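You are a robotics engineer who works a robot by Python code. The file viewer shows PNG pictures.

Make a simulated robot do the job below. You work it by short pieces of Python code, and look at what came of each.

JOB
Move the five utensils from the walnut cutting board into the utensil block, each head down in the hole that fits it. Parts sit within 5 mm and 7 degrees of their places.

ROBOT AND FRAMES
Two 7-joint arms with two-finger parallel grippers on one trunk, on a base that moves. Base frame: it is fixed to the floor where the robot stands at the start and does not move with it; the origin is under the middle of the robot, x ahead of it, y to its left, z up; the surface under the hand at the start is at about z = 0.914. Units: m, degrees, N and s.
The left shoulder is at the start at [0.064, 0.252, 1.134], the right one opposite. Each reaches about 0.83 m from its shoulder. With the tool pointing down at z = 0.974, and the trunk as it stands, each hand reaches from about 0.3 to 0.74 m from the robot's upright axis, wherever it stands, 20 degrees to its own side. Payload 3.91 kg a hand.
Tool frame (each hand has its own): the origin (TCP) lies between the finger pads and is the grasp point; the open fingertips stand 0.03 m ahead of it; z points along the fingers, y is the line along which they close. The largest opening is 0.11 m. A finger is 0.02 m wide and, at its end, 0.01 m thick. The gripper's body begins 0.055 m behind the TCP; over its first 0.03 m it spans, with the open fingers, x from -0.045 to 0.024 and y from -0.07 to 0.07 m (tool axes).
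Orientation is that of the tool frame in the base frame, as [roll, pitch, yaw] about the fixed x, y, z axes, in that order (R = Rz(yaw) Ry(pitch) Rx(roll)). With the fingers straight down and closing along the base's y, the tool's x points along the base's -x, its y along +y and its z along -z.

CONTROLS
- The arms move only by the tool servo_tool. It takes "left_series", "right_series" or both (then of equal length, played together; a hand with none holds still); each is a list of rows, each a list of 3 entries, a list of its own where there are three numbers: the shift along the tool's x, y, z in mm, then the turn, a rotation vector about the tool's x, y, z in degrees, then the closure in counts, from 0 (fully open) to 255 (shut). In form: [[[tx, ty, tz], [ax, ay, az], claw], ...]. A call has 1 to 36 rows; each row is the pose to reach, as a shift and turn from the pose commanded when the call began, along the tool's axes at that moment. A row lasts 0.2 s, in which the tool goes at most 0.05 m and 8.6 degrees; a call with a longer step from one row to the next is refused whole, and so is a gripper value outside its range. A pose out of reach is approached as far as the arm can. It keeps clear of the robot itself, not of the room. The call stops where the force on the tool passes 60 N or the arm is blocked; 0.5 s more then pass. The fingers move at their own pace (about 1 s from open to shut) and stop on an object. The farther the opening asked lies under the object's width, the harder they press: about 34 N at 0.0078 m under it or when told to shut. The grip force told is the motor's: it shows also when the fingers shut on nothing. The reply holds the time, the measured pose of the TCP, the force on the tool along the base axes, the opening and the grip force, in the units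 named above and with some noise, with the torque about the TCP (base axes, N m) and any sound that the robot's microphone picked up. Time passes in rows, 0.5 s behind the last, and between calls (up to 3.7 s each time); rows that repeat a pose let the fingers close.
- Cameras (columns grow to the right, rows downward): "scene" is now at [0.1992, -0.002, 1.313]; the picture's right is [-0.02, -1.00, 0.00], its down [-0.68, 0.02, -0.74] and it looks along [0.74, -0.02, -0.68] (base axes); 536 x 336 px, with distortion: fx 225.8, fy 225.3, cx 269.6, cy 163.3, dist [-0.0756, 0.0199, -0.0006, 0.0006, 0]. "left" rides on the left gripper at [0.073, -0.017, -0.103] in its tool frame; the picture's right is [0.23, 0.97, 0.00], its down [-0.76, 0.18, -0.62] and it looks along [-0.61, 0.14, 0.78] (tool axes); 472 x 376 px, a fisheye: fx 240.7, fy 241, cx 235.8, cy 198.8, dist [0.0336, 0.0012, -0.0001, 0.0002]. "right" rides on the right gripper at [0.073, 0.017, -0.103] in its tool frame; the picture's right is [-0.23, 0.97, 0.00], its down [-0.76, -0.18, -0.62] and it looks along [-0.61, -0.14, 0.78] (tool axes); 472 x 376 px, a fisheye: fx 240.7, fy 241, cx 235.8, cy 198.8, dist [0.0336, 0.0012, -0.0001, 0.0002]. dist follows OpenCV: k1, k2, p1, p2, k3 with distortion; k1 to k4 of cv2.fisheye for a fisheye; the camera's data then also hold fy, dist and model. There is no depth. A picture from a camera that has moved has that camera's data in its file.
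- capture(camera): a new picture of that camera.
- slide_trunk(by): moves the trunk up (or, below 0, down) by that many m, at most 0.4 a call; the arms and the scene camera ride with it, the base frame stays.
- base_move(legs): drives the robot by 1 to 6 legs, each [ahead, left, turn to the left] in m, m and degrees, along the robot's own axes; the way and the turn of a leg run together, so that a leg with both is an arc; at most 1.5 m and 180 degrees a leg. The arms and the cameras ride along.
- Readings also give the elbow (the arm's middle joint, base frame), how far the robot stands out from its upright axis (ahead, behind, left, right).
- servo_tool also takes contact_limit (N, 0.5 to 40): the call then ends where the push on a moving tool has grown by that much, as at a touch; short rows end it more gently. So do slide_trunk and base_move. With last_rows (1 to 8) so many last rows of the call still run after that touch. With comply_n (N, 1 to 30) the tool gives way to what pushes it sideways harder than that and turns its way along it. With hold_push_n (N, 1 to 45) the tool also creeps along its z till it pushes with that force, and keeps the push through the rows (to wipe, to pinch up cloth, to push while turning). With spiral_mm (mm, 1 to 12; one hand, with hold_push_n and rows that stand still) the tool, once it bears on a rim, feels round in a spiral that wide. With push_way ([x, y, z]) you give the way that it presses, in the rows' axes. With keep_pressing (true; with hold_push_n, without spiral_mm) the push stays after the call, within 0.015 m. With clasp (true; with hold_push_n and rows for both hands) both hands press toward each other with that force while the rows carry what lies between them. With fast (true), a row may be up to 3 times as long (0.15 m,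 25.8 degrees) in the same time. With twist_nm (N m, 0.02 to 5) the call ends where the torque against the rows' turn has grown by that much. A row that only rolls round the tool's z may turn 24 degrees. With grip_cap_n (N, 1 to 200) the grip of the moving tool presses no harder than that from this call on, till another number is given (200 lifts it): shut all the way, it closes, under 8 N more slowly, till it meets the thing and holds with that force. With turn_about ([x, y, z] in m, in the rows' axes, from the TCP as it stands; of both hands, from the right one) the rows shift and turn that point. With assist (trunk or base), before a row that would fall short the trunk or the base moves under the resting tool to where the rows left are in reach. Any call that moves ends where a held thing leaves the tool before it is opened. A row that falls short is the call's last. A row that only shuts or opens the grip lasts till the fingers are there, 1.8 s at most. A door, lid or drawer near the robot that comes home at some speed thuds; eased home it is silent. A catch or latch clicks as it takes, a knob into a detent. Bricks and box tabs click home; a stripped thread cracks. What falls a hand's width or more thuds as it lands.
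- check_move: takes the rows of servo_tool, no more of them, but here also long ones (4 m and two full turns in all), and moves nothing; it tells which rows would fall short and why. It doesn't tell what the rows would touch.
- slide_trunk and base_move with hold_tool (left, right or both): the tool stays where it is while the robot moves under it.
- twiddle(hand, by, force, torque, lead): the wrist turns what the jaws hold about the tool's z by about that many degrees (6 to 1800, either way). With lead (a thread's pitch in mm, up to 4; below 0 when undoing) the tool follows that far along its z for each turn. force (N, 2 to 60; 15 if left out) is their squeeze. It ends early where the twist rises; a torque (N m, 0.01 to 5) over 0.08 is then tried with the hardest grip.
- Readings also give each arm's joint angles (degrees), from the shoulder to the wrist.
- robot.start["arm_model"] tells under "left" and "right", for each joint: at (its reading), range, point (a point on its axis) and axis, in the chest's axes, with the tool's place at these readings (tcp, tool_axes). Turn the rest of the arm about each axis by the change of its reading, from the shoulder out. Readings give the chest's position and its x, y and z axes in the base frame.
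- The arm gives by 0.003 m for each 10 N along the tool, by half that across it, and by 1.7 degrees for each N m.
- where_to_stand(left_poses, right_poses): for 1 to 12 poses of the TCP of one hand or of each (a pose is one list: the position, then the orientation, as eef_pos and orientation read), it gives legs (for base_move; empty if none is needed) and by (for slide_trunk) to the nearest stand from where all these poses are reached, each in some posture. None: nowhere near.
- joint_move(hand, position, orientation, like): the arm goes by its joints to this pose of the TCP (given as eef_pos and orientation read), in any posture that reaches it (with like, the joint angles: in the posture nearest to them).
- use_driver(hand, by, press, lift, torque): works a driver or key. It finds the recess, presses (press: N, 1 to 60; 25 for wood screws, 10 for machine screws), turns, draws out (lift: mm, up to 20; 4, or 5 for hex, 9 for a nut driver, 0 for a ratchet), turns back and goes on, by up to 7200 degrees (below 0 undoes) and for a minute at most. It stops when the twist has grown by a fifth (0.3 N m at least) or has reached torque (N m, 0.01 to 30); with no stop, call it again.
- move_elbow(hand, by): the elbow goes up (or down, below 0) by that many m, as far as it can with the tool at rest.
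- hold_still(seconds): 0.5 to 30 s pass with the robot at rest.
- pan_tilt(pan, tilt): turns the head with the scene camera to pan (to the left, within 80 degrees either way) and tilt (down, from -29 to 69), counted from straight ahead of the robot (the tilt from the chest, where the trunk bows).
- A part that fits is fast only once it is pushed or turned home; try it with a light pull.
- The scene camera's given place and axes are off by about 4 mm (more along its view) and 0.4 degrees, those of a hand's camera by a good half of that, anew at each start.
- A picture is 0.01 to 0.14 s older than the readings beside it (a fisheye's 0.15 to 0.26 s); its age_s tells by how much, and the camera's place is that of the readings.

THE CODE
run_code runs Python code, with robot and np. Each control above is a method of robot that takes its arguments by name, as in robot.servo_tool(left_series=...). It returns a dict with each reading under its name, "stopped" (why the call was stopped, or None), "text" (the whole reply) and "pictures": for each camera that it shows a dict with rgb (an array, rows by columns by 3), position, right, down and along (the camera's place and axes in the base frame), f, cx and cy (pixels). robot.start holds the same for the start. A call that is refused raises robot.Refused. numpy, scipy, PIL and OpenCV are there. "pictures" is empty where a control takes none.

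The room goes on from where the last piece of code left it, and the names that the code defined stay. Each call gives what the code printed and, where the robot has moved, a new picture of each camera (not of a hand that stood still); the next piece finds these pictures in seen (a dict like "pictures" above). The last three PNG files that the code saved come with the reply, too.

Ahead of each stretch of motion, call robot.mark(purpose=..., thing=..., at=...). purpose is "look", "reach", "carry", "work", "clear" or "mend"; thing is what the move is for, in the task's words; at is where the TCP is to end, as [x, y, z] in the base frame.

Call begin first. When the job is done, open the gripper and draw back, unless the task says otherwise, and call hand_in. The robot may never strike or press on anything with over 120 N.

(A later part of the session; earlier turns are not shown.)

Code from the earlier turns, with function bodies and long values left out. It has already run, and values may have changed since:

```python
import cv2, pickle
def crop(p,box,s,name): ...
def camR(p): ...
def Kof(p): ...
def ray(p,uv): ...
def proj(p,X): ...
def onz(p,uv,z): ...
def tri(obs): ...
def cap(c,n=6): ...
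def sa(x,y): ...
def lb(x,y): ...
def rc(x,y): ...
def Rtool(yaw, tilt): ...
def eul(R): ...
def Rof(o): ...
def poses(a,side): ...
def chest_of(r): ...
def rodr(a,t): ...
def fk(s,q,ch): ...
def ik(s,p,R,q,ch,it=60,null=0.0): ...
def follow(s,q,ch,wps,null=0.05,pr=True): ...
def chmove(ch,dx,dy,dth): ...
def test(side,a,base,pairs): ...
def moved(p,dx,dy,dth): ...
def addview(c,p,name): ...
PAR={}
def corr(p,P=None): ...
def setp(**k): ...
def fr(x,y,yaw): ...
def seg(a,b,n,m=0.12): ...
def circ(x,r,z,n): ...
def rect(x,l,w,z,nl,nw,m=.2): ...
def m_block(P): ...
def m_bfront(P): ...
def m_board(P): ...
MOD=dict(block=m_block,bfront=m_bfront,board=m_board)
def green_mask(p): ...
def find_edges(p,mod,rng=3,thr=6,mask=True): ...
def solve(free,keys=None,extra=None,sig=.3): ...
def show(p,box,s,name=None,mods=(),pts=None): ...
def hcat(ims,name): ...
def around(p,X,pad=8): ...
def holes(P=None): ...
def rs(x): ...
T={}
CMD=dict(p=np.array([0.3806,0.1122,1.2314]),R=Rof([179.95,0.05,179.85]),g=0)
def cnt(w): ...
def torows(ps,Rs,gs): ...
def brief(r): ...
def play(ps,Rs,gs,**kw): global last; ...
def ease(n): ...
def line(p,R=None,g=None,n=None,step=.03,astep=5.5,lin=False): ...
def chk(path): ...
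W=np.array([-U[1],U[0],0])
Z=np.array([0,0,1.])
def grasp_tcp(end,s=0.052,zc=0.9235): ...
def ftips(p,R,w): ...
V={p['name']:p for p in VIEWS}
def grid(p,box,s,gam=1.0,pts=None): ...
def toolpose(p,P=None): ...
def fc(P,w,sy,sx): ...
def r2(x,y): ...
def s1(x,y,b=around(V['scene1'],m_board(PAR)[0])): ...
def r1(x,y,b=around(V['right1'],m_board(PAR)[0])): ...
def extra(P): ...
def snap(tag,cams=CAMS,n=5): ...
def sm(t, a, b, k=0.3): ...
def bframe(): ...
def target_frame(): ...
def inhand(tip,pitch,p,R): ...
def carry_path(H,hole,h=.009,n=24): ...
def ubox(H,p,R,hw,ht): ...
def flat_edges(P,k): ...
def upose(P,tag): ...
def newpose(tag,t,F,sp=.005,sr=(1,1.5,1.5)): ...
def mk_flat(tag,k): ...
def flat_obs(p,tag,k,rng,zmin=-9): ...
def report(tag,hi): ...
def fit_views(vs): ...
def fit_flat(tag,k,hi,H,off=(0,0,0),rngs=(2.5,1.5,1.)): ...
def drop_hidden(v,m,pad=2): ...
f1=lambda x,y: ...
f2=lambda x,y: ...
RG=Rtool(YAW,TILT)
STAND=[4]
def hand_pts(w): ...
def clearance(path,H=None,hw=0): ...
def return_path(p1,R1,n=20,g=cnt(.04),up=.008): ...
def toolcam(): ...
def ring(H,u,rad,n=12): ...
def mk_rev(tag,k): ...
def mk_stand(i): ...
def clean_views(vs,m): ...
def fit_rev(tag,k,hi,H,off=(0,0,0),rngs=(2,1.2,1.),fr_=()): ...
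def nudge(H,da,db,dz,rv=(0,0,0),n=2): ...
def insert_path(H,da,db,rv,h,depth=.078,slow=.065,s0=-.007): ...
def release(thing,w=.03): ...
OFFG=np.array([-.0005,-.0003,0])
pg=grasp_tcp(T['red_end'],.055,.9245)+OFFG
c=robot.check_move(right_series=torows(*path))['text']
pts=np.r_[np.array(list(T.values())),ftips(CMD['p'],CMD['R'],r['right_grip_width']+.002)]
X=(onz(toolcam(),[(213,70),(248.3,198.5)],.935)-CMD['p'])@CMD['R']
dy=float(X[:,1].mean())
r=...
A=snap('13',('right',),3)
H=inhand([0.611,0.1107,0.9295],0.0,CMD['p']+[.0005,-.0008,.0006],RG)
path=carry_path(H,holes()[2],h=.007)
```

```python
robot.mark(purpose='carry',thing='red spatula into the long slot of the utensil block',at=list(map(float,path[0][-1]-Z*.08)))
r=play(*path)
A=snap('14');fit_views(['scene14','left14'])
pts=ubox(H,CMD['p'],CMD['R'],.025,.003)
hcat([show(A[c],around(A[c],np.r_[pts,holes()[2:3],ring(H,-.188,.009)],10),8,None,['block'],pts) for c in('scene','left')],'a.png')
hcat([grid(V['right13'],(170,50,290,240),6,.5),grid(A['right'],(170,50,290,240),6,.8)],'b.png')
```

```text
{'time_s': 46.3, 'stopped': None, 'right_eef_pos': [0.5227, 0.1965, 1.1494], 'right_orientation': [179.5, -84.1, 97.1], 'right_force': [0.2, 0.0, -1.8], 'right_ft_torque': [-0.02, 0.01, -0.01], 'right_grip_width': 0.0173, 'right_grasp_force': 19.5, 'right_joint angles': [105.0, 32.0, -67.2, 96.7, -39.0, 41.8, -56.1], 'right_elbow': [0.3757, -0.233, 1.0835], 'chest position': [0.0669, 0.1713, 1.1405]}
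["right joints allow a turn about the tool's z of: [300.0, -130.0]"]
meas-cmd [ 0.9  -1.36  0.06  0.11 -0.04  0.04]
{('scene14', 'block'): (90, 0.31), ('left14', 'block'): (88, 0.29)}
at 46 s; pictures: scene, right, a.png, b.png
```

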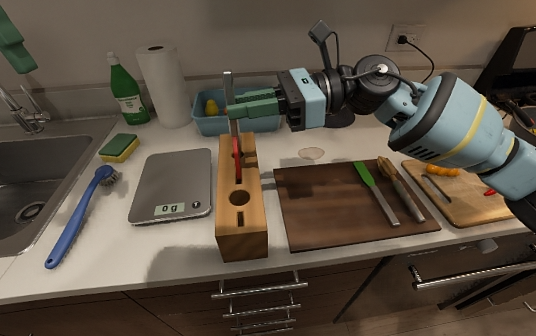

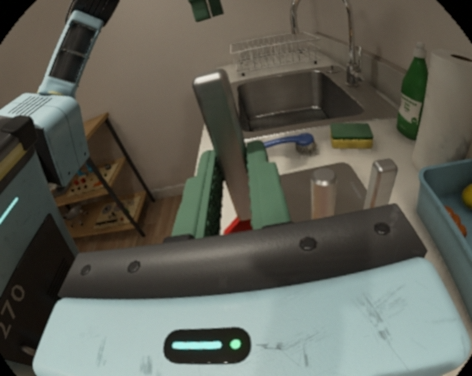

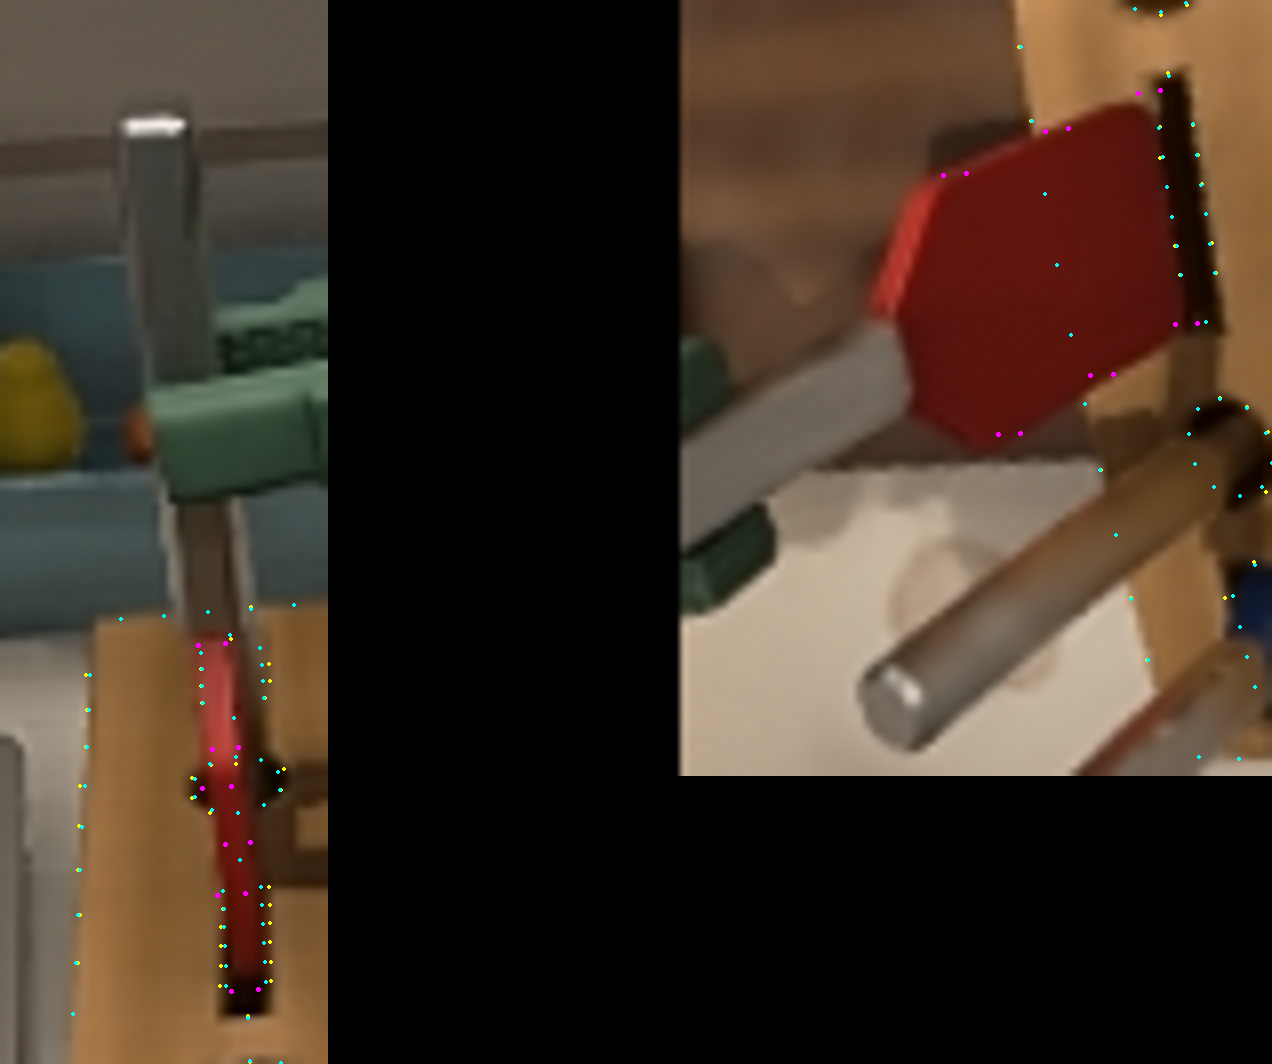

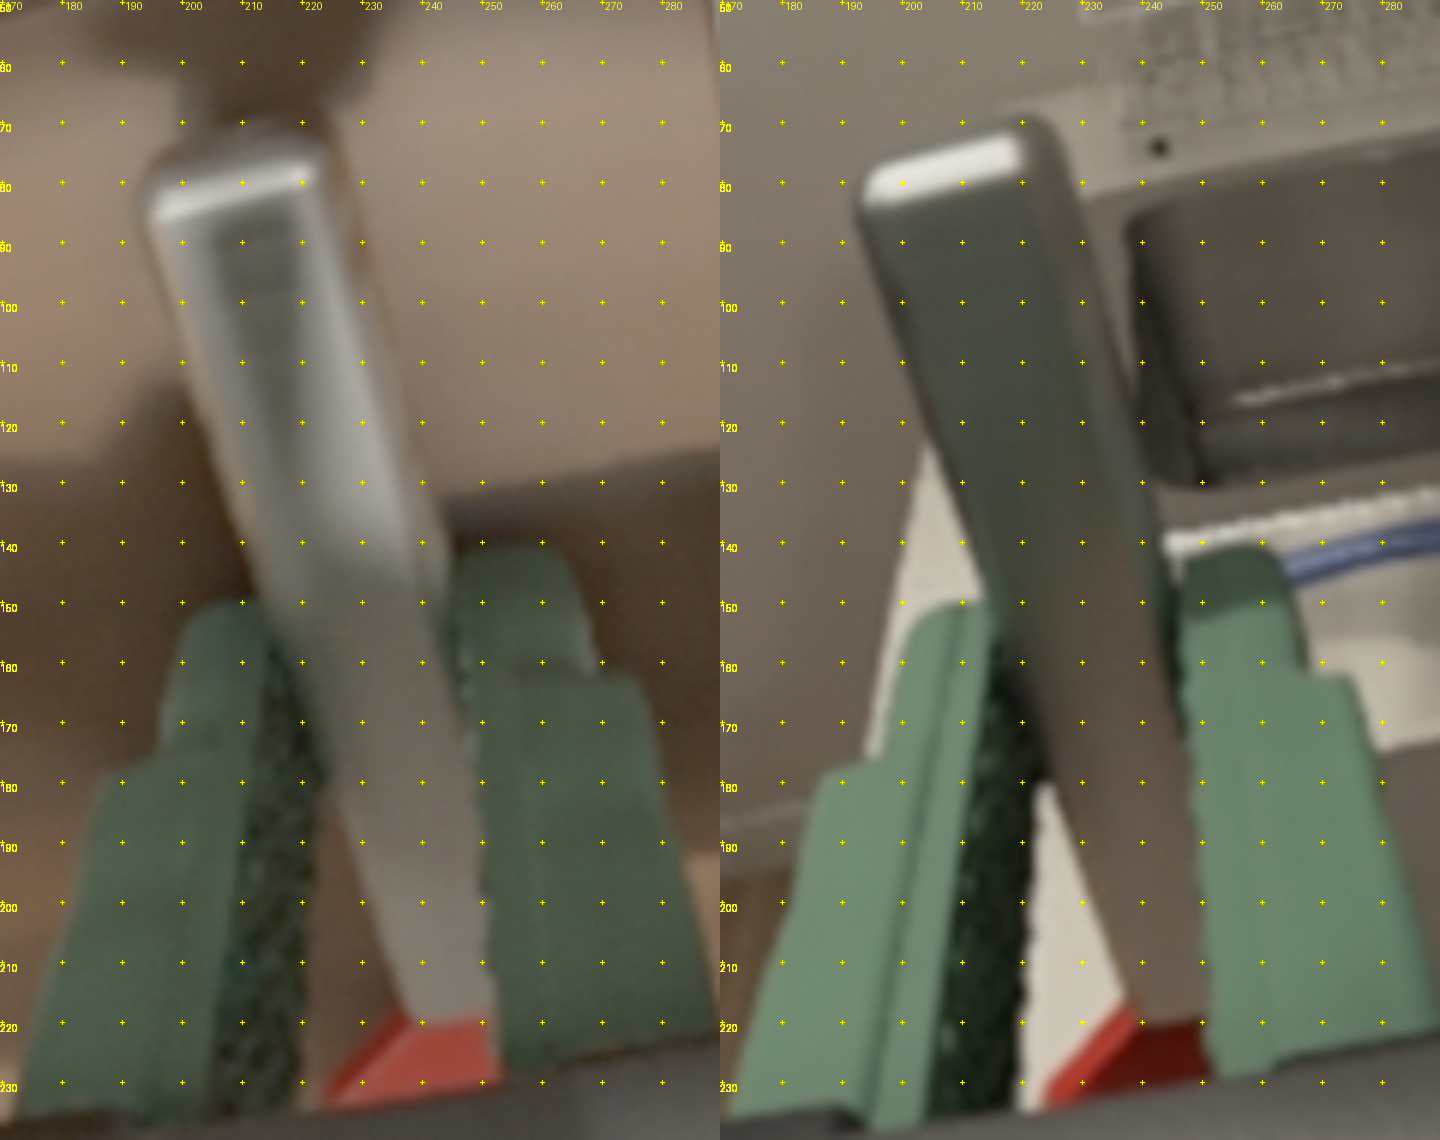

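```python
def chroma(p,k):
    q=dict(p);im=p['rgbf'];g=im[...,0]-1.42*im[...,1] if k=='red' else 1.6*(im[...,1]-.58*im[...,0]-.38*im[...,2])
    q['rgbf']=np.repeat(g[...,None],3,2);q['rgb']=np.clip(q['rgbf']*2+30,0,255).astype(np.uint8);return q
def fit_flat(tag,k,hi,H,off=(0,0,0),rngs=(2.5,1.5,1.2),dims=True):
    vs=['scene'+tag,'left'+tag];m=k+tag
    newpose(m,CMD['p']+CMD['R']@H['t']+off,CMD['R']@H['F'],sp=.003,sr=(.5,.8,.4));mk_flat(m,k);clean_views(vs,m)
    for rng in rngs:
        for v in vs:flat_obs(chroma(V[v],k),m,k,rng,PAR['bz']+.001)
        st,sd=solve([f'u_{m}_{i}' for i in range(6)]+([k+'_hw',k+'_ht',k+'_Ls'] if dims else []),[(v,m) for v in vs])
    print(st,np.round(list(sd.values()),4),{n:round(PAR[n]*1e3,1) for n in PAR if n.startswith(k+'_')});t,F=report(m,hi)
    bx=[around(V[v],np.r_[MOD[m](PAR)[0],holes()[hi:hi+1]],10) for v in vs]
    hcat([show(V[vs[0]],bx[0],13,None,['block',m]),show(chroma(V[vs[0]],k),bx[0],13,None,[m]),show(V[vs[1]],bx[1],13,None,['block',m])],'a.png');return t,F
setp(red_ht=(.0033,.0005),red_hw=(.025,.001),red_Lh=(.085,.001))
t,F=fit_flat('14','red',2,H,(0.001,-.0005,0.001))
```

```text
{('scene14', 'block'): (63, 0.29), ('left14', 'block'): (64, 0.29)}
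{('scene14', 'red14'): (28, 0.46), ('left14', 'red14'): (28, 0.25)} [0.0005 0.0002 0.0002 0.0066 0.005  0.0051 0.0002 0.0002 0.0012] {'red_hw': np.float64(25.0), 'red_ht': np.float64(3.8), 'red_Ls': np.float64(62.2), 'red_Lh': 85.0}
tip-hole along,left,up mm [ 0.5  -0.76  8.79] rot about along,left,up [ 0.88 -0.1   0.74]
at 46 s; pictures: a.png
```

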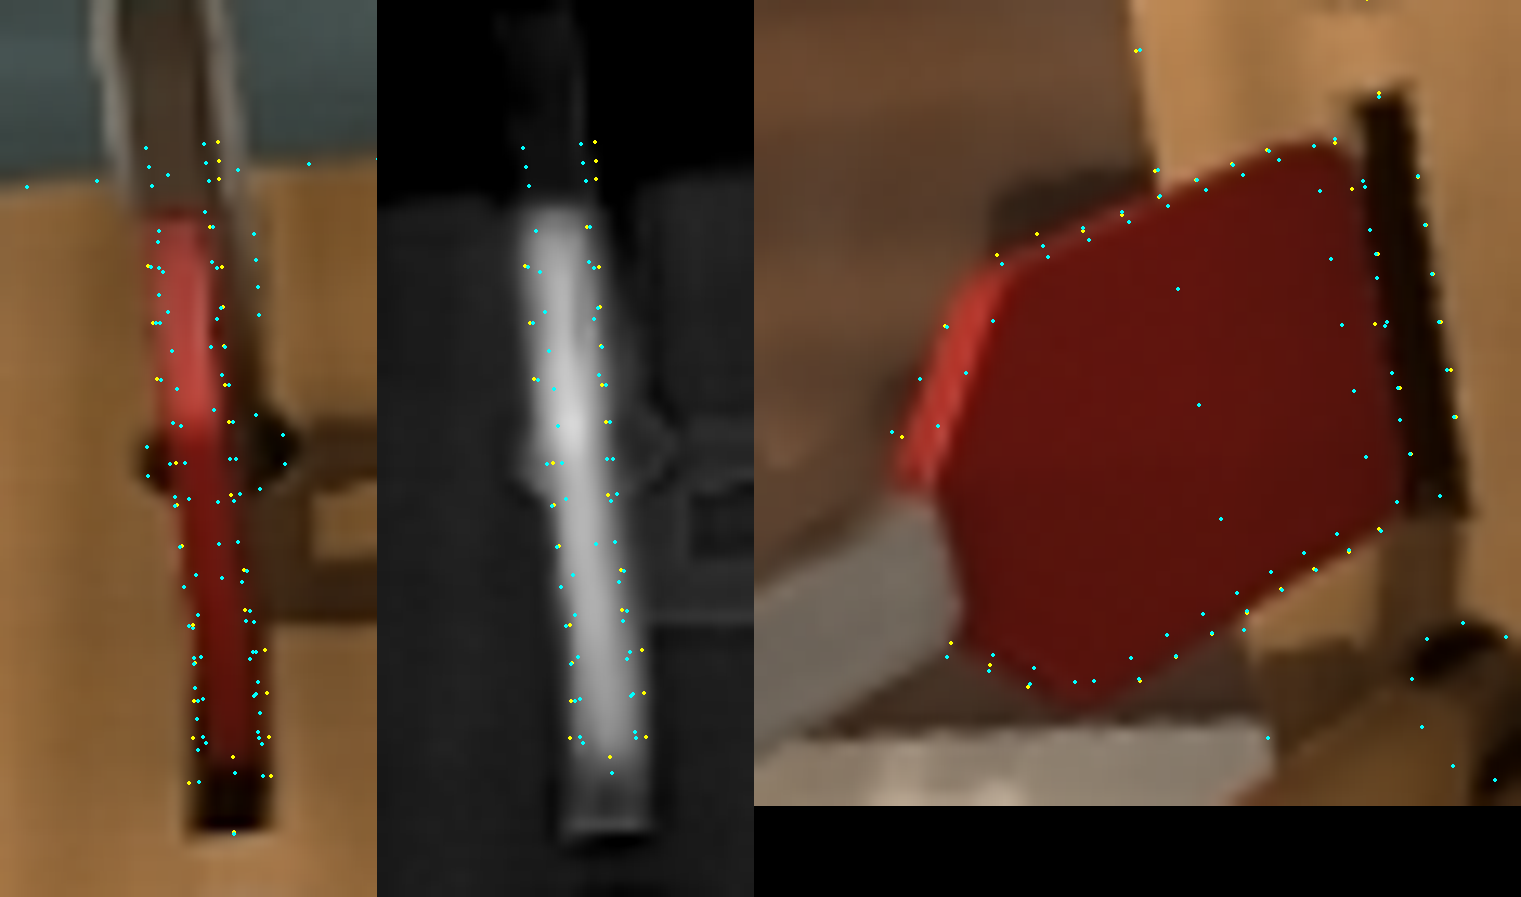

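```python
def top_check(v,t,F):
    pts=np.array([t+F@[u,-.009,n*.0062] for u in(-.187,-.17,-.15,-.115,-.1,-.087) for n in(-1,1)]);return show(V[v],around(V[v],pts,8),10,None,[],pts)
i0=top_check('scene14',CMD['p']+CMD['R']@H['t'],CMD['R']@H['F'])
r=play(*nudge(H,-.4,.8,-6,(-.2,0,-.3)),contact_limit=3)
A=snap('15');fit_views(['scene15','left15']);setp(red_ht=(.0035,.0003),red_Ls=(.065,.001));t,F=fit_flat('15','red',2,H,(0.0005,-.0008,0.002),(1.5,1.2))
hcat([i0,top_check('scene15',t,F)],'b.png')
```

```text
{'time_s': 47.2, 'stopped': None, 'right_eef_pos': [0.5214, 0.1977, 1.1432], 'right_orientation': [-179.6, -83.6, 95.7], 'right_force': [0.7, 0.6, -1.2], 'right_ft_torque': [-0.01, 0.0, 0.01], 'right_grip_width': 0.0173, 'right_grasp_force': 19.3, 'right_joint angles': [104.9, 32.3, -67.9, 97.3, -39.8, 41.0, -55.6], 'right_elbow': [0.377, -0.2349, 1.0806], 'chest position': [0.067, 0.1713, 1.1405]}
["right joints allow a turn about the tool's z of: [300.0, -130.0]"]
meas-cmd [ 0.27 -1.36 -0.23 -0.2   0.02 -0.16]
{('scene15', 'block'): (88, 0.41), ('left15', 'block'): (82, 0.28)}
{('scene15', 'block'): (61, 0.28), ('left15', 'block'): (57, 0.27)}
{('scene15', 'red15'): (22, 0.45), ('left15', 'red15'): (22, 0.19)} [0.0006 0.0002 0.0003 0.0068 0.0057 0.0052 0.0002 0.0002 0.0009] {'red_hw': np.float64(25.1), 'red_ht': np.float64(3.5), 'red_Ls': np.float64(65.8), 'red_Lh': 85.0}
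tip-hole along,left,up mm [-0.4   0.35 -0.6 ] rot about along,left,up [ 1.38  0.17 -0.11]
at 47 s; pictures: scene, right, a.png, b.png
```

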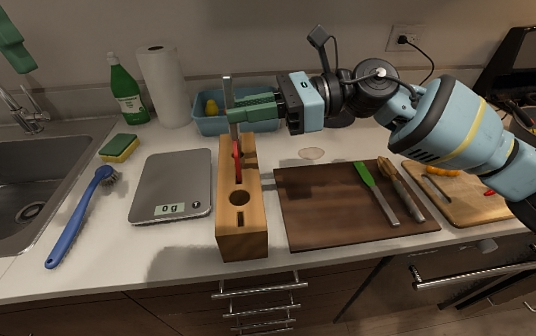

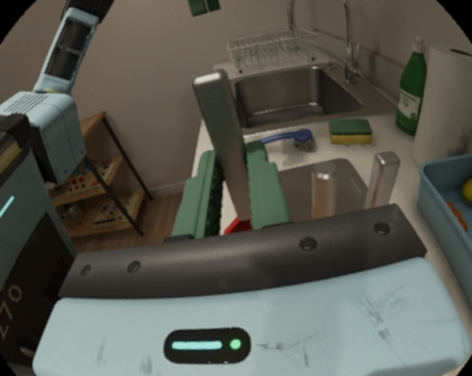

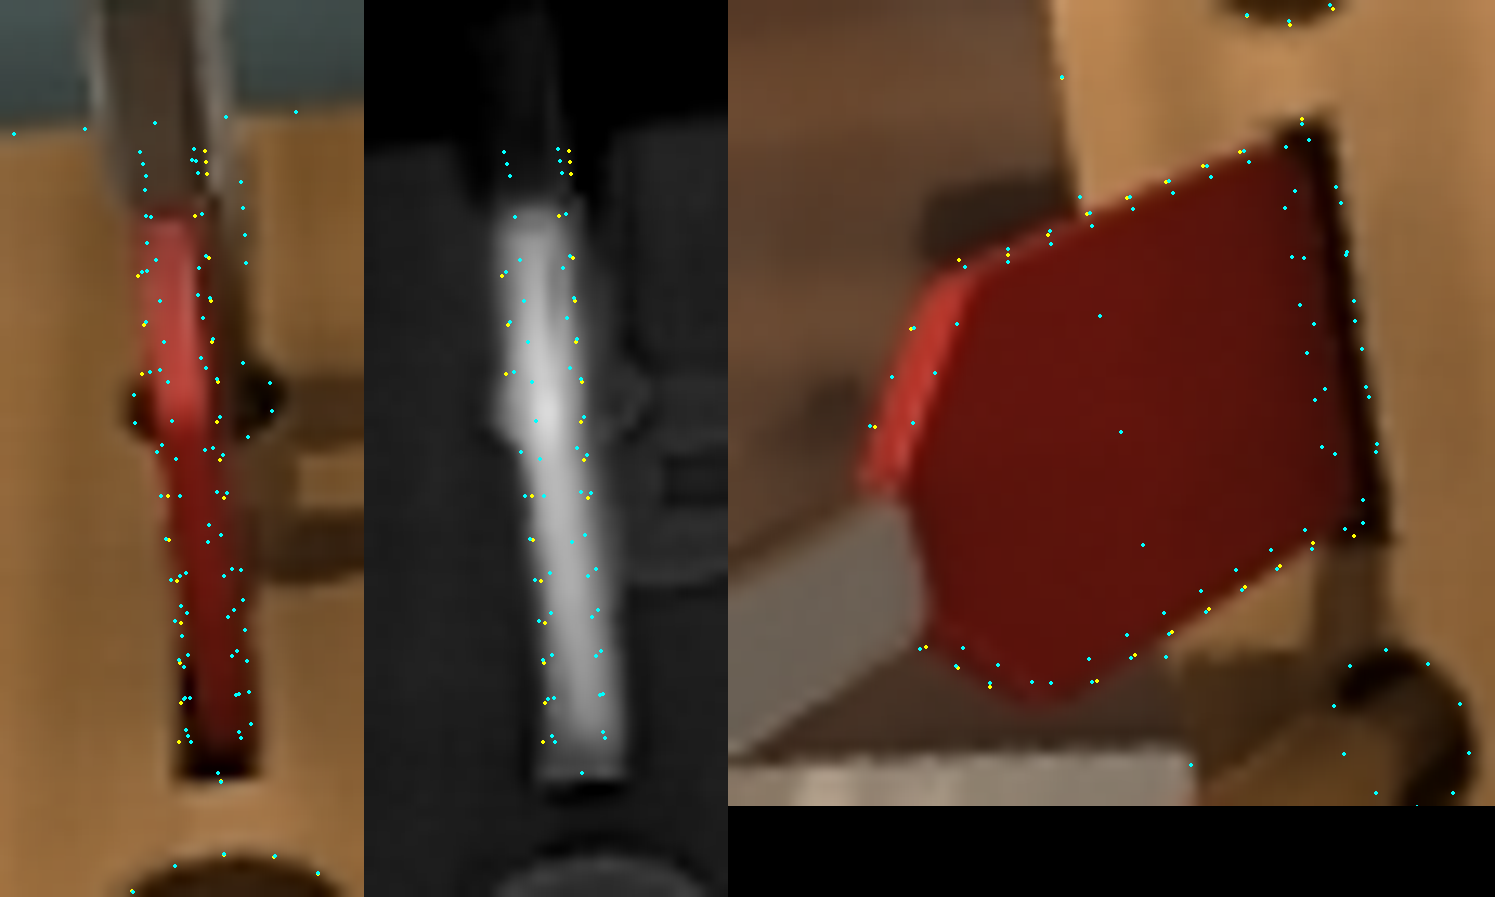

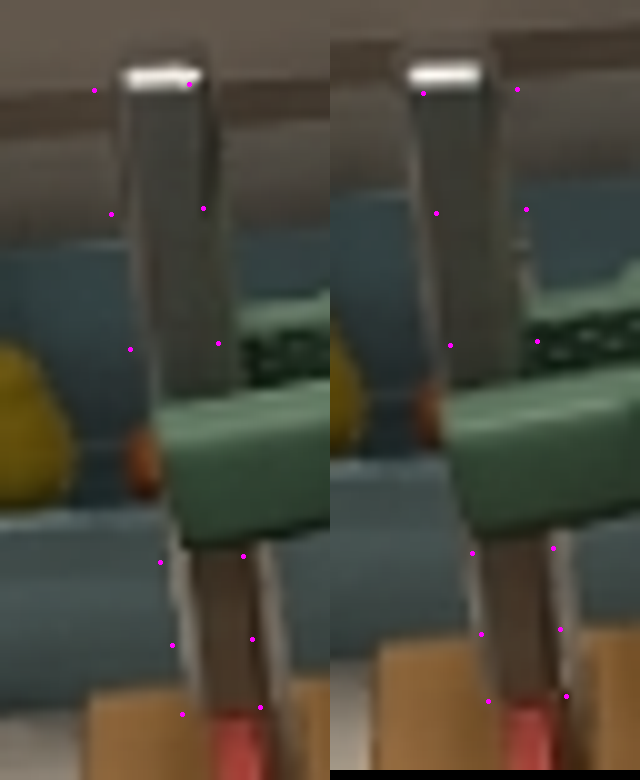

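```python
def yprof(v,hi,l,hw,rows,cols):
    q=corr(V[v]);a,b=bframe();h=holes()[hi];ycc=cv2.cvtColor(V[v]['rgbf'].astype(np.float32),cv2.COLOR_RGB2YCrCb)
    sl=proj(q,[h+a*s for s in np.linspace(.2,-l-.01,50)]);ne=proj(q,[h-a*hw+Z*z for z in np.linspace(.1,-.01,50)])
    print(v,'cols',list(range(*cols)))
    for y in range(*rows):print(y,np.round(ycc[y,cols[0]:cols[1],0]).astype(int),np.round(ycc[y,cols[0]:cols[1],1]).astype(int),'slot %.2f edge %.2f'%(np.interp(y,sl[:,1],sl[:,0]),np.interp(y,ne[:,1],ne[:,0])))
for v in('scene11','scene14','scene15'):yprof(v,2,.027,.025,(168,186,1),(233,245))
def lum(p):
    q=dict(p);q['rgb']=np.repeat(cv2.cvtColor(p['rgb'],cv2.COLOR_RGB2GRAY)[...,None],3,2);return q
a,b=bframe();pts=np.array([holes()[2]-a*.025+Z*z+b*s*.0035 for z in np.linspace(0,.07,8) for s in(-1,1)])
hcat([grid(lum(V[v]),(226,130,252,190),16,.5,pts) for v in('scene11','scene14','scene15')],'a.png')
```

```text
scene11 cols [233, 234, 235, 236, 237, 238, 239, 240, 241, 242, 243, 244]
168 [122 114  80  37  33  32  27  61 130 138 130 125] [26 24 20 15 12 12 14 19 24 28 28 28] slot 237.77 edge 236.42
169 [123 114  78  36  37  31  26  59 127 134 131 125] [26 24 19 15 12 12 13 18 24 28 29 28] slot 237.81 edge 236.56
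170 [124 113  74  26  37  30  24  54 126 136 132 127] [27 24 19 14 12 11 13 18 24 28 28 28] slot 237.86 edge 236.69
171 [124 119  76  27  36  29  23  49 122 138 134 128] [27 24 19 14 12 11 12 17 23 27 28 28] slot 237.91 edge 236.83
172 [125 123  77  26  34  28  22  49 121 137 134 128] [27 24 19 14 11 11 12 17 23 27 28 28] slot 237.96 edge 236.97
173 [124 124  77  28  28  29  23  49 120 136 134 129] [27 24 19 15 11 10 12 17 23 27 29 28] slot 238.00 edge 237.10
174 [125 124  78  31  24  29  22  44 112 137 135 129] [27 25 20 15 11 10 12 16 22 27 28 28] slot 238.05 edge 237.24
175 [125 124  79  32  23  29  20  42 108 135 136 129] [28 25 20 15 11 10 11 16 22 27 28 28] slot 238.10 edge 237.38
176 [126 126  79  31  22  27  18  42 105 133 138 130] [28 25 20 14 11 10 11 16 21 26 28 28] slot 238.15 edge 237.52
177 [127 126  78  30  21  24  19  36  93 132 139 131] [28 25 20 15 11 10 11 15 21 26 28 29] slot 238.20 edge 237.65
178 [126 125  77  41  24  25  21  33  84 130 139 132] [28 25 20 15 12 10 11 14 20 26 28 29] slot 238.24 edge 237.79
179 [127 128  78  40  23  22  23  34  79 129 139 132] [28 25 20 15 11 10 11 14 19 25 28 29] slot 238.29 edge 237.93
180 [127 135  79  37  24  20  24  28  66 126 141 134] [28 25 20 15 11 10 10 13 19 24 28 29] slot 238.34 edge 238.07
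181 [128 136  78  37  24  20  25  29  60 121 143 133] [28 25 20 15 11 10 10 13 18 24 28 29] slot 238.39 edge 238.21
182 [129 136  76  34  22  18  23  27  59 121 143 134] [28 25 21 15 12 11 11 14 19 24 27 29] slot 238.44 edge 238.34
183 [129 135  73  33  14  11  12  27  73 122 141 135] [28 26 22 18 14 13 14 17 22 26 28 29] slot 238.49 edge 238.48
184 [131 134 108 105 108 122 130 138 141 141 140 135] [28 27 25 23 22 22 22 24 26 28 29 29] slot 238.53 edge 238.62
185 [129 132 134 142 146 149 150 147 143 141 140 135] [28 28 27 27 27 27 27 28 28 29 29 29] slot 238.58 edge 238.76
scene14 cols [233, 234, 235, 236, 237, 238, 239, 240, 241, 242, 243, 244]
168 [94 90 82 39 42 43 43 32 51 82 83 81] [22 23 28 36 40 39 33 24 19 17 17 18] slot 237.77 edge 236.43
169 [95 92 82 37 40 42 41 31 55 97 96 94] [22 23 27 34 39 39 33 25 20 20 20 20] slot 237.82 edge 236.57
170 [98 96 81 38 39 41 41 32 54 94 95 92] [22 22 26 32 37 38 34 27 21 21 21 21] slot 237.87 edge 236.70
171 [99 96 79 42 38 40 40 32 56 96 94 91] [22 22 25 31 36 37 34 28 22 21 21 21] slot 237.92 edge 236.84
172 [99 97 76 35 37 39 38 33 55 93 96 93] [22 22 24 29 35 37 35 28 23 21 21 21] slot 237.96 edge 236.98
173 [99 97 71 31 36 39 38 32 51 92 99 94] [22 21 22 27 33 37 34 28 23 21 21 21] slot 238.01 edge 237.12
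174 [100  98  68  30  37  38  38  33  53  94  99  95] [22 21 21 25 32 36 34 28 23 21 21 22] slot 238.06 edge 237.25
175 [ 99  97  68  24  37  38  37  32  52  95 101  96] [22 21 20 23 30 34 33 28 22 21 22 22] slot 238.11 edge 237.39
176 [ 99  98  69  24  38  35  36  31  51  96 106 100] [22 21 19 21 28 32 31 27 22 21 22 22] slot 238.15 edge 237.53
177 [ 98  97  70  17  39  35  34  29  46  97 108 102] [22 20 19 19 25 29 28 24 21 21 22 22] slot 238.20 edge 237.67
178 [ 99  96  69  30  30  29  27  24  43  95 109 104] [22 20 18 17 20 22 22 20 19 20 22 23] slot 238.25 edge 237.80
179 [102 101  68  31  15  14  12  12  38  94 111 105] [23 21 18 15 14 14 14 13 16 19 23 24] slot 238.30 edge 237.94
180 [106 109  71  30   9  10   8   8  33  97 114 107] [23 21 17 13  9  9  8 10 14 19 23 24] slot 238.35 edge 238.08
181 [108 112  71  28   9  13   8  12  44 102 118 111] [23 21 17 12  8  7  7  9 14 20 23 24] slot 238.40 edge 238.22
182 [111 113  68  25  10  11   7  13  49 103 120 113] [24 22 18 13  8  7  7 10 15 21 24 25] slot 238.44 edge 238.36
183 [113 116  64  23   6   5   5  18  60 104 122 116] [24 23 19 15 10  9  9 14 19 23 25 25] slot 238.49 edge 238.49
184 [117 119  90  89  98 107 115 124 128 125 121 116] [25 24 22 20 19 18 19 21 23 25 26 26] slot 238.54 edge 238.63
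185 [116 117 119 127 132 131 133 131 129 128 125 120] [26 25 24 24 24 24 24 25 26 26 27 26] slot 238.59 edge 238.77
scene15 cols [233, 234, 235, 236, 237, 238, 239, 240, 241, 242, 243, 244]
168 [93 86 64 42 46 47 47 40 45 53 42 40] [22 23 29 37 42 40 34 25 18 16 15 14] slot 237.78 edge 236.43
169 [93 89 69 39 44 45 46 37 53 83 81 78] [22 23 28 36 41 40 34 26 20 18 17 17] slot 237.83 edge 236.57
170 [95 90 73 38 44 45 43 38 62 93 94 91] [22 22 27 34 40 39 34 26 21 20 20 20] slot 237.87 edge 236.71
171 [96 91 73 40 42 44 41 43 76 96 93 88] [22 22 25 32 38 39 34 27 22 21 21 21] slot 237.92 edge 236.85
172 [96 93 74 44 40 41 40 42 72 94 93 90] [22 22 24 30 36 38 34 28 23 21 21 21] slot 237.97 edge 236.98
173 [96 94 68 42 40 41 40 41 71 96 95 91] [22 21 23 28 35 37 35 29 23 21 21 21] slot 238.02 edge 237.12
174 [97 95 67 37 40 41 40 38 57 93 97 92] [22 21 21 26 33 37 35 29 23 21 21 21] slot 238.06 edge 237.26
175 [96 94 67 22 39 40 41 37 53 91 99 94] [22 20 20 23 31 35 35 29 23 21 21 21] slot 238.11 edge 237.39
176 [ 97  95  69  10  39  38  38  36  51  91 100  96] [22 20 18 17 29 34 34 29 23 21 21 22] slot 238.16 edge 237.53
177 [100  97  71   9  40  38  37  34  47  91 104  97] [22 20 18 15 27 33 33 28 23 21 21 22] slot 238.21 edge 237.67
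178 [101  99  70  10  32  35  35  31  42  89 106 101] [22 21 18 17 25 31 32 28 23 21 22 22] slot 238.26 edge 237.81
179 [104 102  69  24  28  34  33  32  41  88 107 102] [23 21 18 18 22 28 30 27 23 21 22 22] slot 238.30 edge 237.95
180 [107 111  71  24  22  32  31  29  38  88 110 104] [24 22 18 16 19 23 25 24 22 21 22 23] slot 238.35 edge 238.08
181 [109 114  70  24  13  21  20  19  36  91 115 108] [24 22 18 14 14 16 18 18 19 21 23 23] slot 238.40 edge 238.22
182 [112 115  67  23   7   7   7  11  45  99 116 110] [24 22 18 13 10 10 11 13 17 21 23 24] slot 238.45 edge 238.36
183 [114 118  63  23   5   5   5  14  49  99 118 114] [24 23 19 15 10  9  9 14 19 22 24 25] slot 238.50 edge 238.50
184 [115 118  94  92  87 103 116 124 127 123 119 115] [25 24 22 20 19 18 19 21 23 25 26 25] slot 238.55 edge 238.64
185 [115 116 116 126 132 133 132 132 130 126 122 119] [26 25 25 24 24 24 24 25 26 27 26 26] slot 238.59 edge 238.77
at 47 s; pictures: a.png
```

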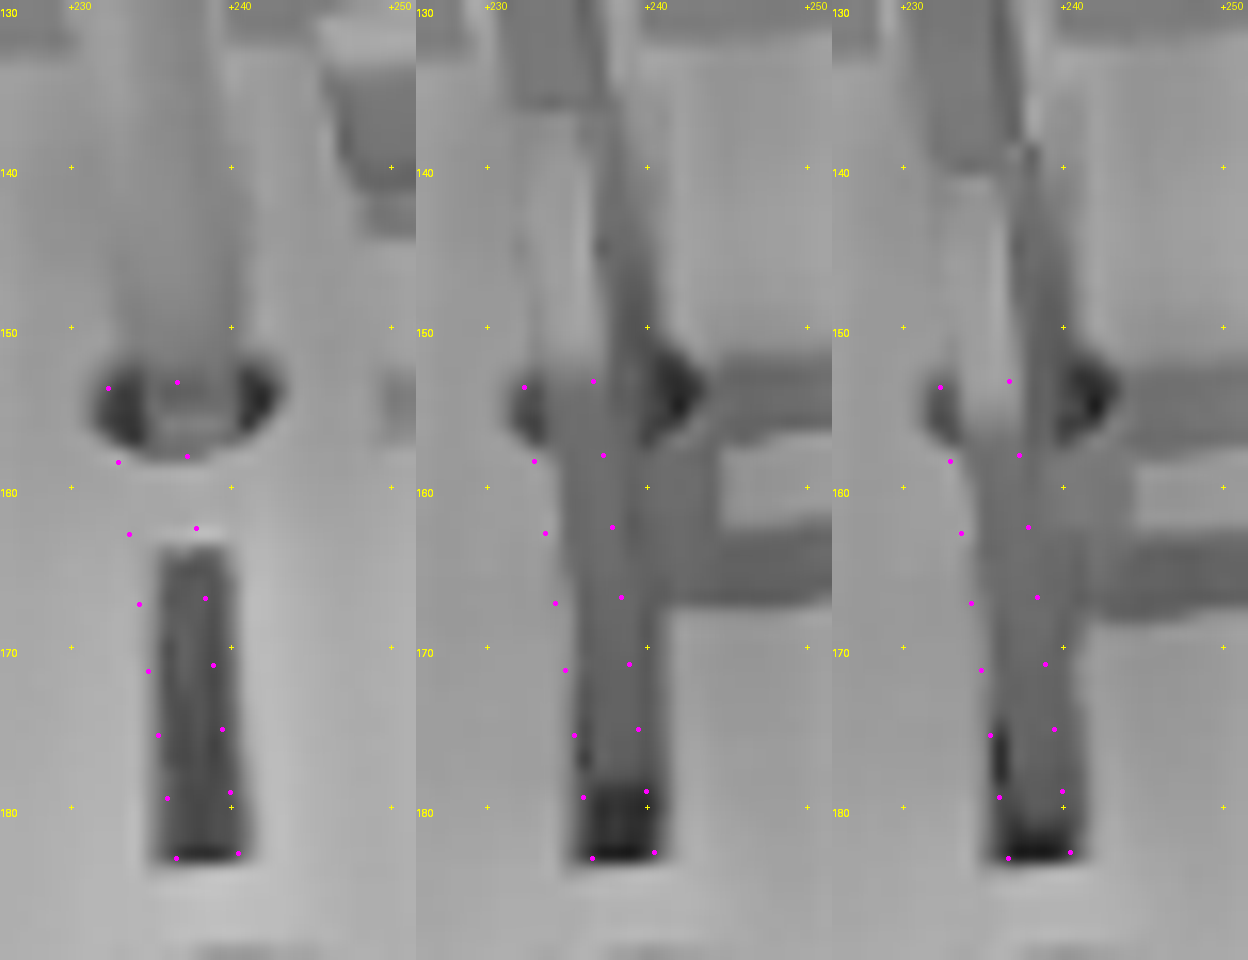

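```python
hov=dict(CMD)
path=insert_path(H,0.1,1.4,(0,0,0),.002,depth=.079)
p0=path[0][0]+Z*.0015;path=([p0]+path[0],[path[1][0]]+path[1],[255]+path[2])
r=play(*path,contact_limit=3)
print('went down',hov['p'][2]-r['right_eef_pos'][2])
A=snap('16',n=3)
hcat([show(A['scene'],(200,85,290,195),7),show(A['left'],(0,60,110,170),7)],'a.png')
```

```text
{'time_s': 52.6, 'stopped': "stopped in row 25 (right hand): the force on the tool changed by as much as was asked; the commanded pose now lies on the row's line, as far along as the tool got", 'right_eef_pos': [0.522, 0.2001, 1.0689], 'right_orientation': [-179.8, -83.7, 95.9], 'right_force': [-0.6, -0.6, 0.2], 'right_ft_torque': [0.02, 0.0, -0.02], 'right_grip_width': 0.0173, 'right_grasp_force': 19.4, 'right_joint angles': [96.4, 32.2, -68.9, 97.0, -40.7, 40.2, -64.1], 'right_elbow': [0.3655, -0.2353, 1.0364], 'chest position': [0.0667, 0.1713, 1.1407]}
["right joints allow a turn about the tool's z of: [310.0, -120.0]", "stopped in row 25 (right hand): the force on the tool changed by as much as was asked; the commanded pose now lies on the row's line, as far along as the tool got"]
went down 0.07453285196509607
at 53 s; pictures: scene, right, a.png
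```

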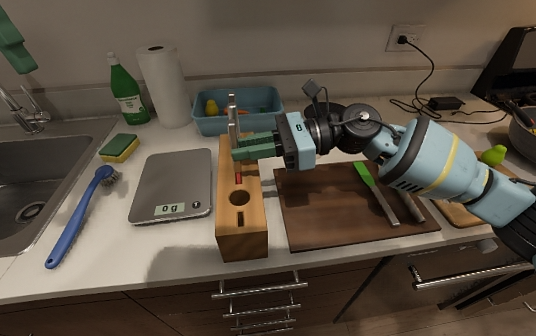

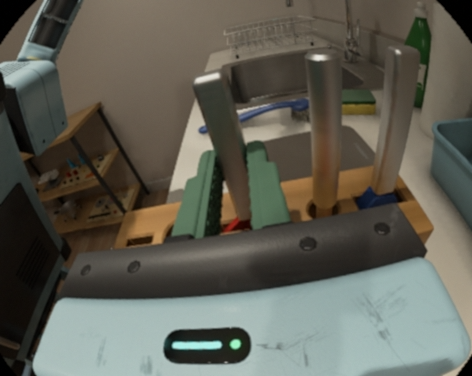

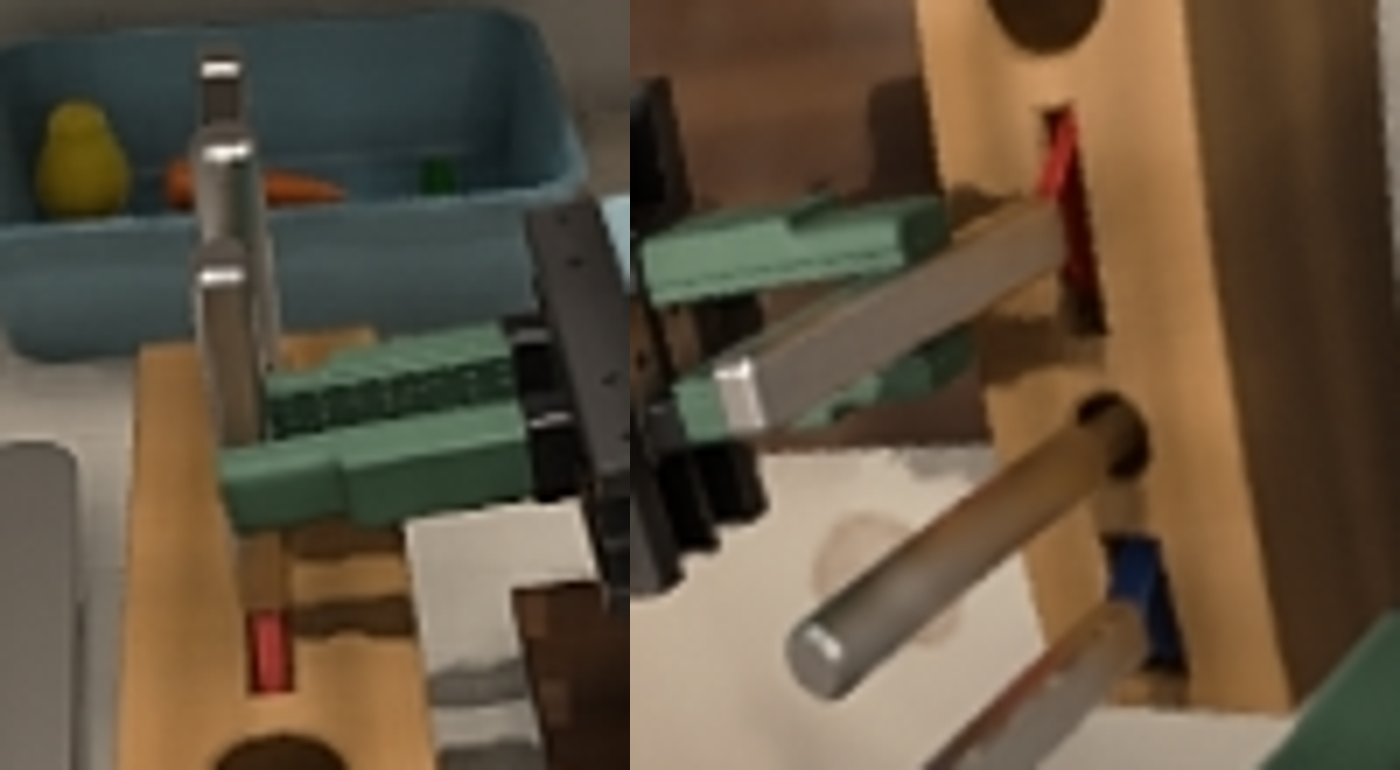

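```python
CMD['R']=path[1][-1];CMD['p']=np.r_[path[0][-1][:2],r['right_eef_pos'][2]]
r=release('red spatula');STAND.append(2)
A=snap('17',n=3)
OFFG=np.array([-.0005,0,0])
pg=grasp_tcp(T['green_end'],.055,.9245)+OFFG;print(pg)
path=return_path(pg+Z*.02,RG,n=19,up=.004);clearance(path);c=robot.check_move(right_series=torows(*path))['text'];print(c)
if c.startswith('every row') and not r['stopped']:
    robot.mark(purpose='reach',thing='green spatula',at=list(map(float,pg)))
    r=play(*path)
    A=snap('18',n=4)
    pts=np.r_[np.array(list(T.values())),ftips(CMD['p'],CMD['R'],r['right_grip_width']+.002)]
    grid(A['right'],(100,30,330,250),5,.6,pts).save('b.png')
    print(toolpose(A['right'])[0]-CMD['p'])
```

```text
{'time_s': 54.1, 'stopped': None, 'right_eef_pos': [0.5253, 0.1715, 1.0693], 'right_orientation': [-179.8, -83.7, 95.9], 'right_force': [-1.0, 0.1, -0.2], 'right_ft_torque': [-0.01, -0.01, -0.01], 'right_grip_width': 0.0305, 'right_grasp_force': 0.1, 'right_joint angles': [95.0, 35.5, -66.8, 97.5, -39.3, 43.3, -65.5], 'right_elbow': [0.3527, -0.2545, 1.0364], 'chest position': [0.0668, 0.1714, 1.1408]}
["right joints allow a turn about the tool's z of: [310.0, -120.0]"]
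meas-cmd [ 1.04 -1.15  0.4  -0.1   0.01 -0.16]
[ 0.497  -0.074   0.9554]
clear(block,standing) [(47, 19), (47, 27), (49, 41), (60, 62), (77, 85), (98, 108), (120, 132), (140, 156), (160, 182), (179, 206), (195, 226), (206, 236), (212, 235), (208, 231), (198, 227), (190, 222), (186, 217), (185, 215), (185, 215)]
every row is in reach
{'time_s': 58.4, 'stopped': None, 'right_eef_pos': [0.4968, -0.0757, 0.9754], 'right_orientation': [-179.9, 6.0, -173.6], 'right_force': [0.2, 0.4, 0.0], 'right_ft_torque': [0.01, 0.0, 0.03], 'right_grip_width': 0.0392, 'right_grasp_force': 0.1, 'right_joint angles': [109.4, 52.7, -75.2, 115.1, -95.5, 96.5, -125.5], 'right_elbow': [0.309, -0.3323, 1.1118], 'chest position': [0.0666, 0.171, 1.1436]}
["right joints allow a turn about the tool's z of: [300.0, -40.0]"]
meas-cmd [-0.15 -1.65  0.02 -0.1  -0.01  0.09]
[-0.     -0.0009  0.0008]
at 58 s; pictures: scene, right, b.png
```

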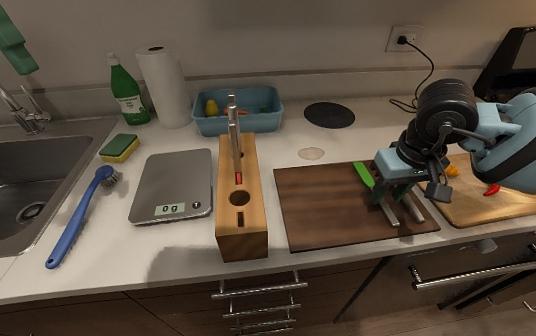

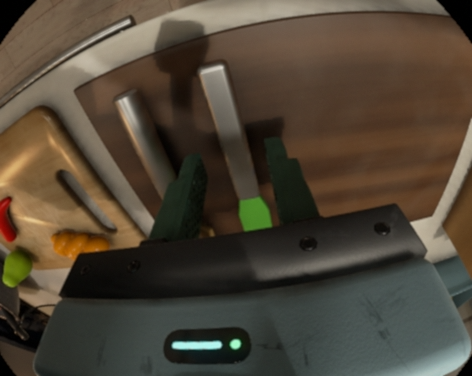

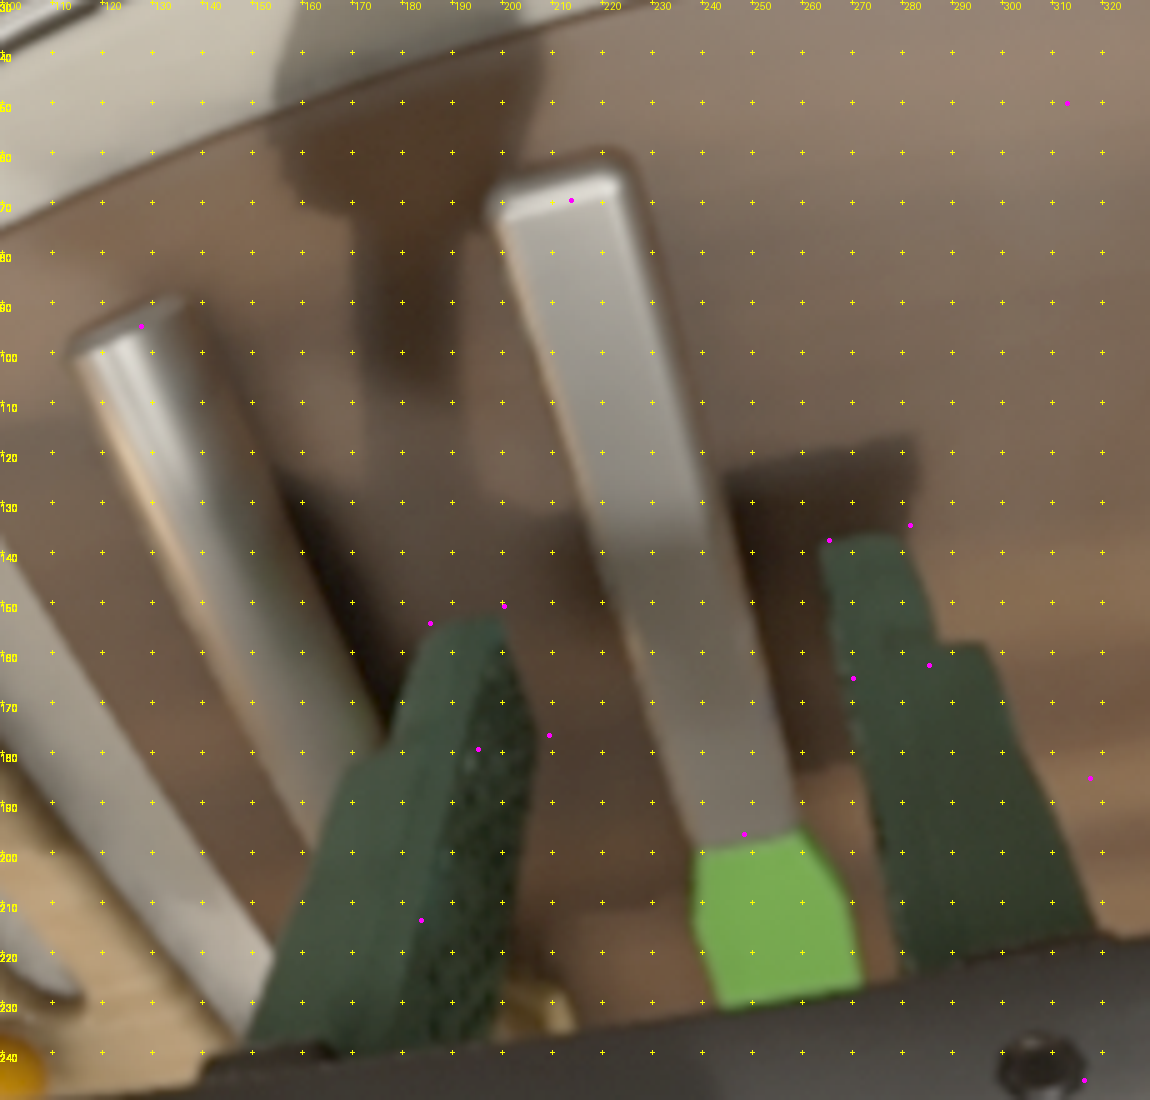

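```python
X=(onz(toolcam(),[(211.3,69),(248.8,198.5)],.9355)-CMD['p'])@CMD['R'];print(X)
dy=float(X[:,1].mean())
r=play(*line(CMD['p']+W*dy-Z*.0196,n=4),contact_limit=6)
if not r['stopped']:r=play([CMD['p']],[CMD['R']],[255],grip_cap_n=22)
A=snap('19',('right',),3);hcat([grid(V[v],(170,50,290,240),6,.5) for v in('right13','right19')],'a.png')
H=inhand([0.6325,-0.0595,0.9305],0.0,CMD['p']+[.0005,-.0008,0],RG)
a,b=bframe()
path=carry_path(H,holes()[0],h=.007);clearance(path,H,.013);print(robot.check_move(right_series=torows(*path))['text'])
print(np.array([p+R@H['t'] for p,R in zip(*path[:2])])[:10])
```

```text
[[ 0.0566  0.      0.0341]
 [-0.0452  0.001   0.0449]]
{'time_s': 59.8, 'stopped': None, 'right_eef_pos': [0.4979, -0.0737, 0.9571], 'right_orientation': [-179.9, 6.0, -173.6], 'right_force': [0.1, 0.1, -0.2], 'right_ft_torque': [0.02, 0.0, -0.01], 'right_grip_width': 0.0392, 'right_grasp_force': 0.0, 'right_joint angles': [108.7, 52.9, -77.5, 115.3, -97.1, 94.0, -125.3], 'right_elbow': [0.3034, -0.3278, 1.1049], 'chest position': [0.0661, 0.1714, 1.1422]}
["right joints allow a turn about the tool's z of: [300.0, -40.0]"]
meas-cmd [ 1.   -0.16  1.32 -0.1  -0.01  0.09]
{'time_s': 61.1, 'stopped': None, 'right_eef_pos': [0.498, -0.0738, 0.957], 'right_orientation': [-179.9, 6.0, -173.6], 'right_force': [0.2, -0.4, 0.1], 'right_ft_torque': [0.0, -0.01, -0.01], 'right_grip_width': 0.0169, 'right_grasp_force': 19.8, 'right_joint angles': [108.7, 52.9, -77.5, 115.3, -97.2, 94.0, -125.3], 'right_elbow': [0.3034, -0.3278, 1.1049], 'chest position': [0.0661, 0.1714, 1.1422]}
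['right_mean force: [-0.06, -0.06, -0.02]', "right joints allow a turn about the tool's z of: [300.0, -40.0]"]
meas-cmd [ 1.1  -0.26  1.22 -0.1  -0.01  0.09]
clear(block,standing) [(183, 215), (183, 215), (185, 216), (187, 219), (191, 221), (195, 219), (200, 213), (190, 205), (176, 195), (162, 186), (153, 179), (147, 161), (139, 145), (124, 130), (105, 117), (82, 105), (59, 95), (37, 83), (21, 77), (21, 76), (19, 78), (13, 74), (8, 72), (6, 71)]
every row is in reach
[[ 0.632  -0.0586  0.9324]
 [ 0.632  -0.0589  0.9377]
 [ 0.6316 -0.0609  0.9446]
 [ 0.63   -0.0641  0.9529]
 [ 0.6266 -0.0659  0.9617]
 [ 0.6207 -0.0656  0.9682]
 [ 0.6124 -0.0616  0.9741]
 [ 0.6019 -0.0536  0.9801]
 [ 0.5897 -0.0413  0.9864]
 [ 0.5762 -0.0254  0.9931]]
at 61 s; pictures: scene, right, a.png
```

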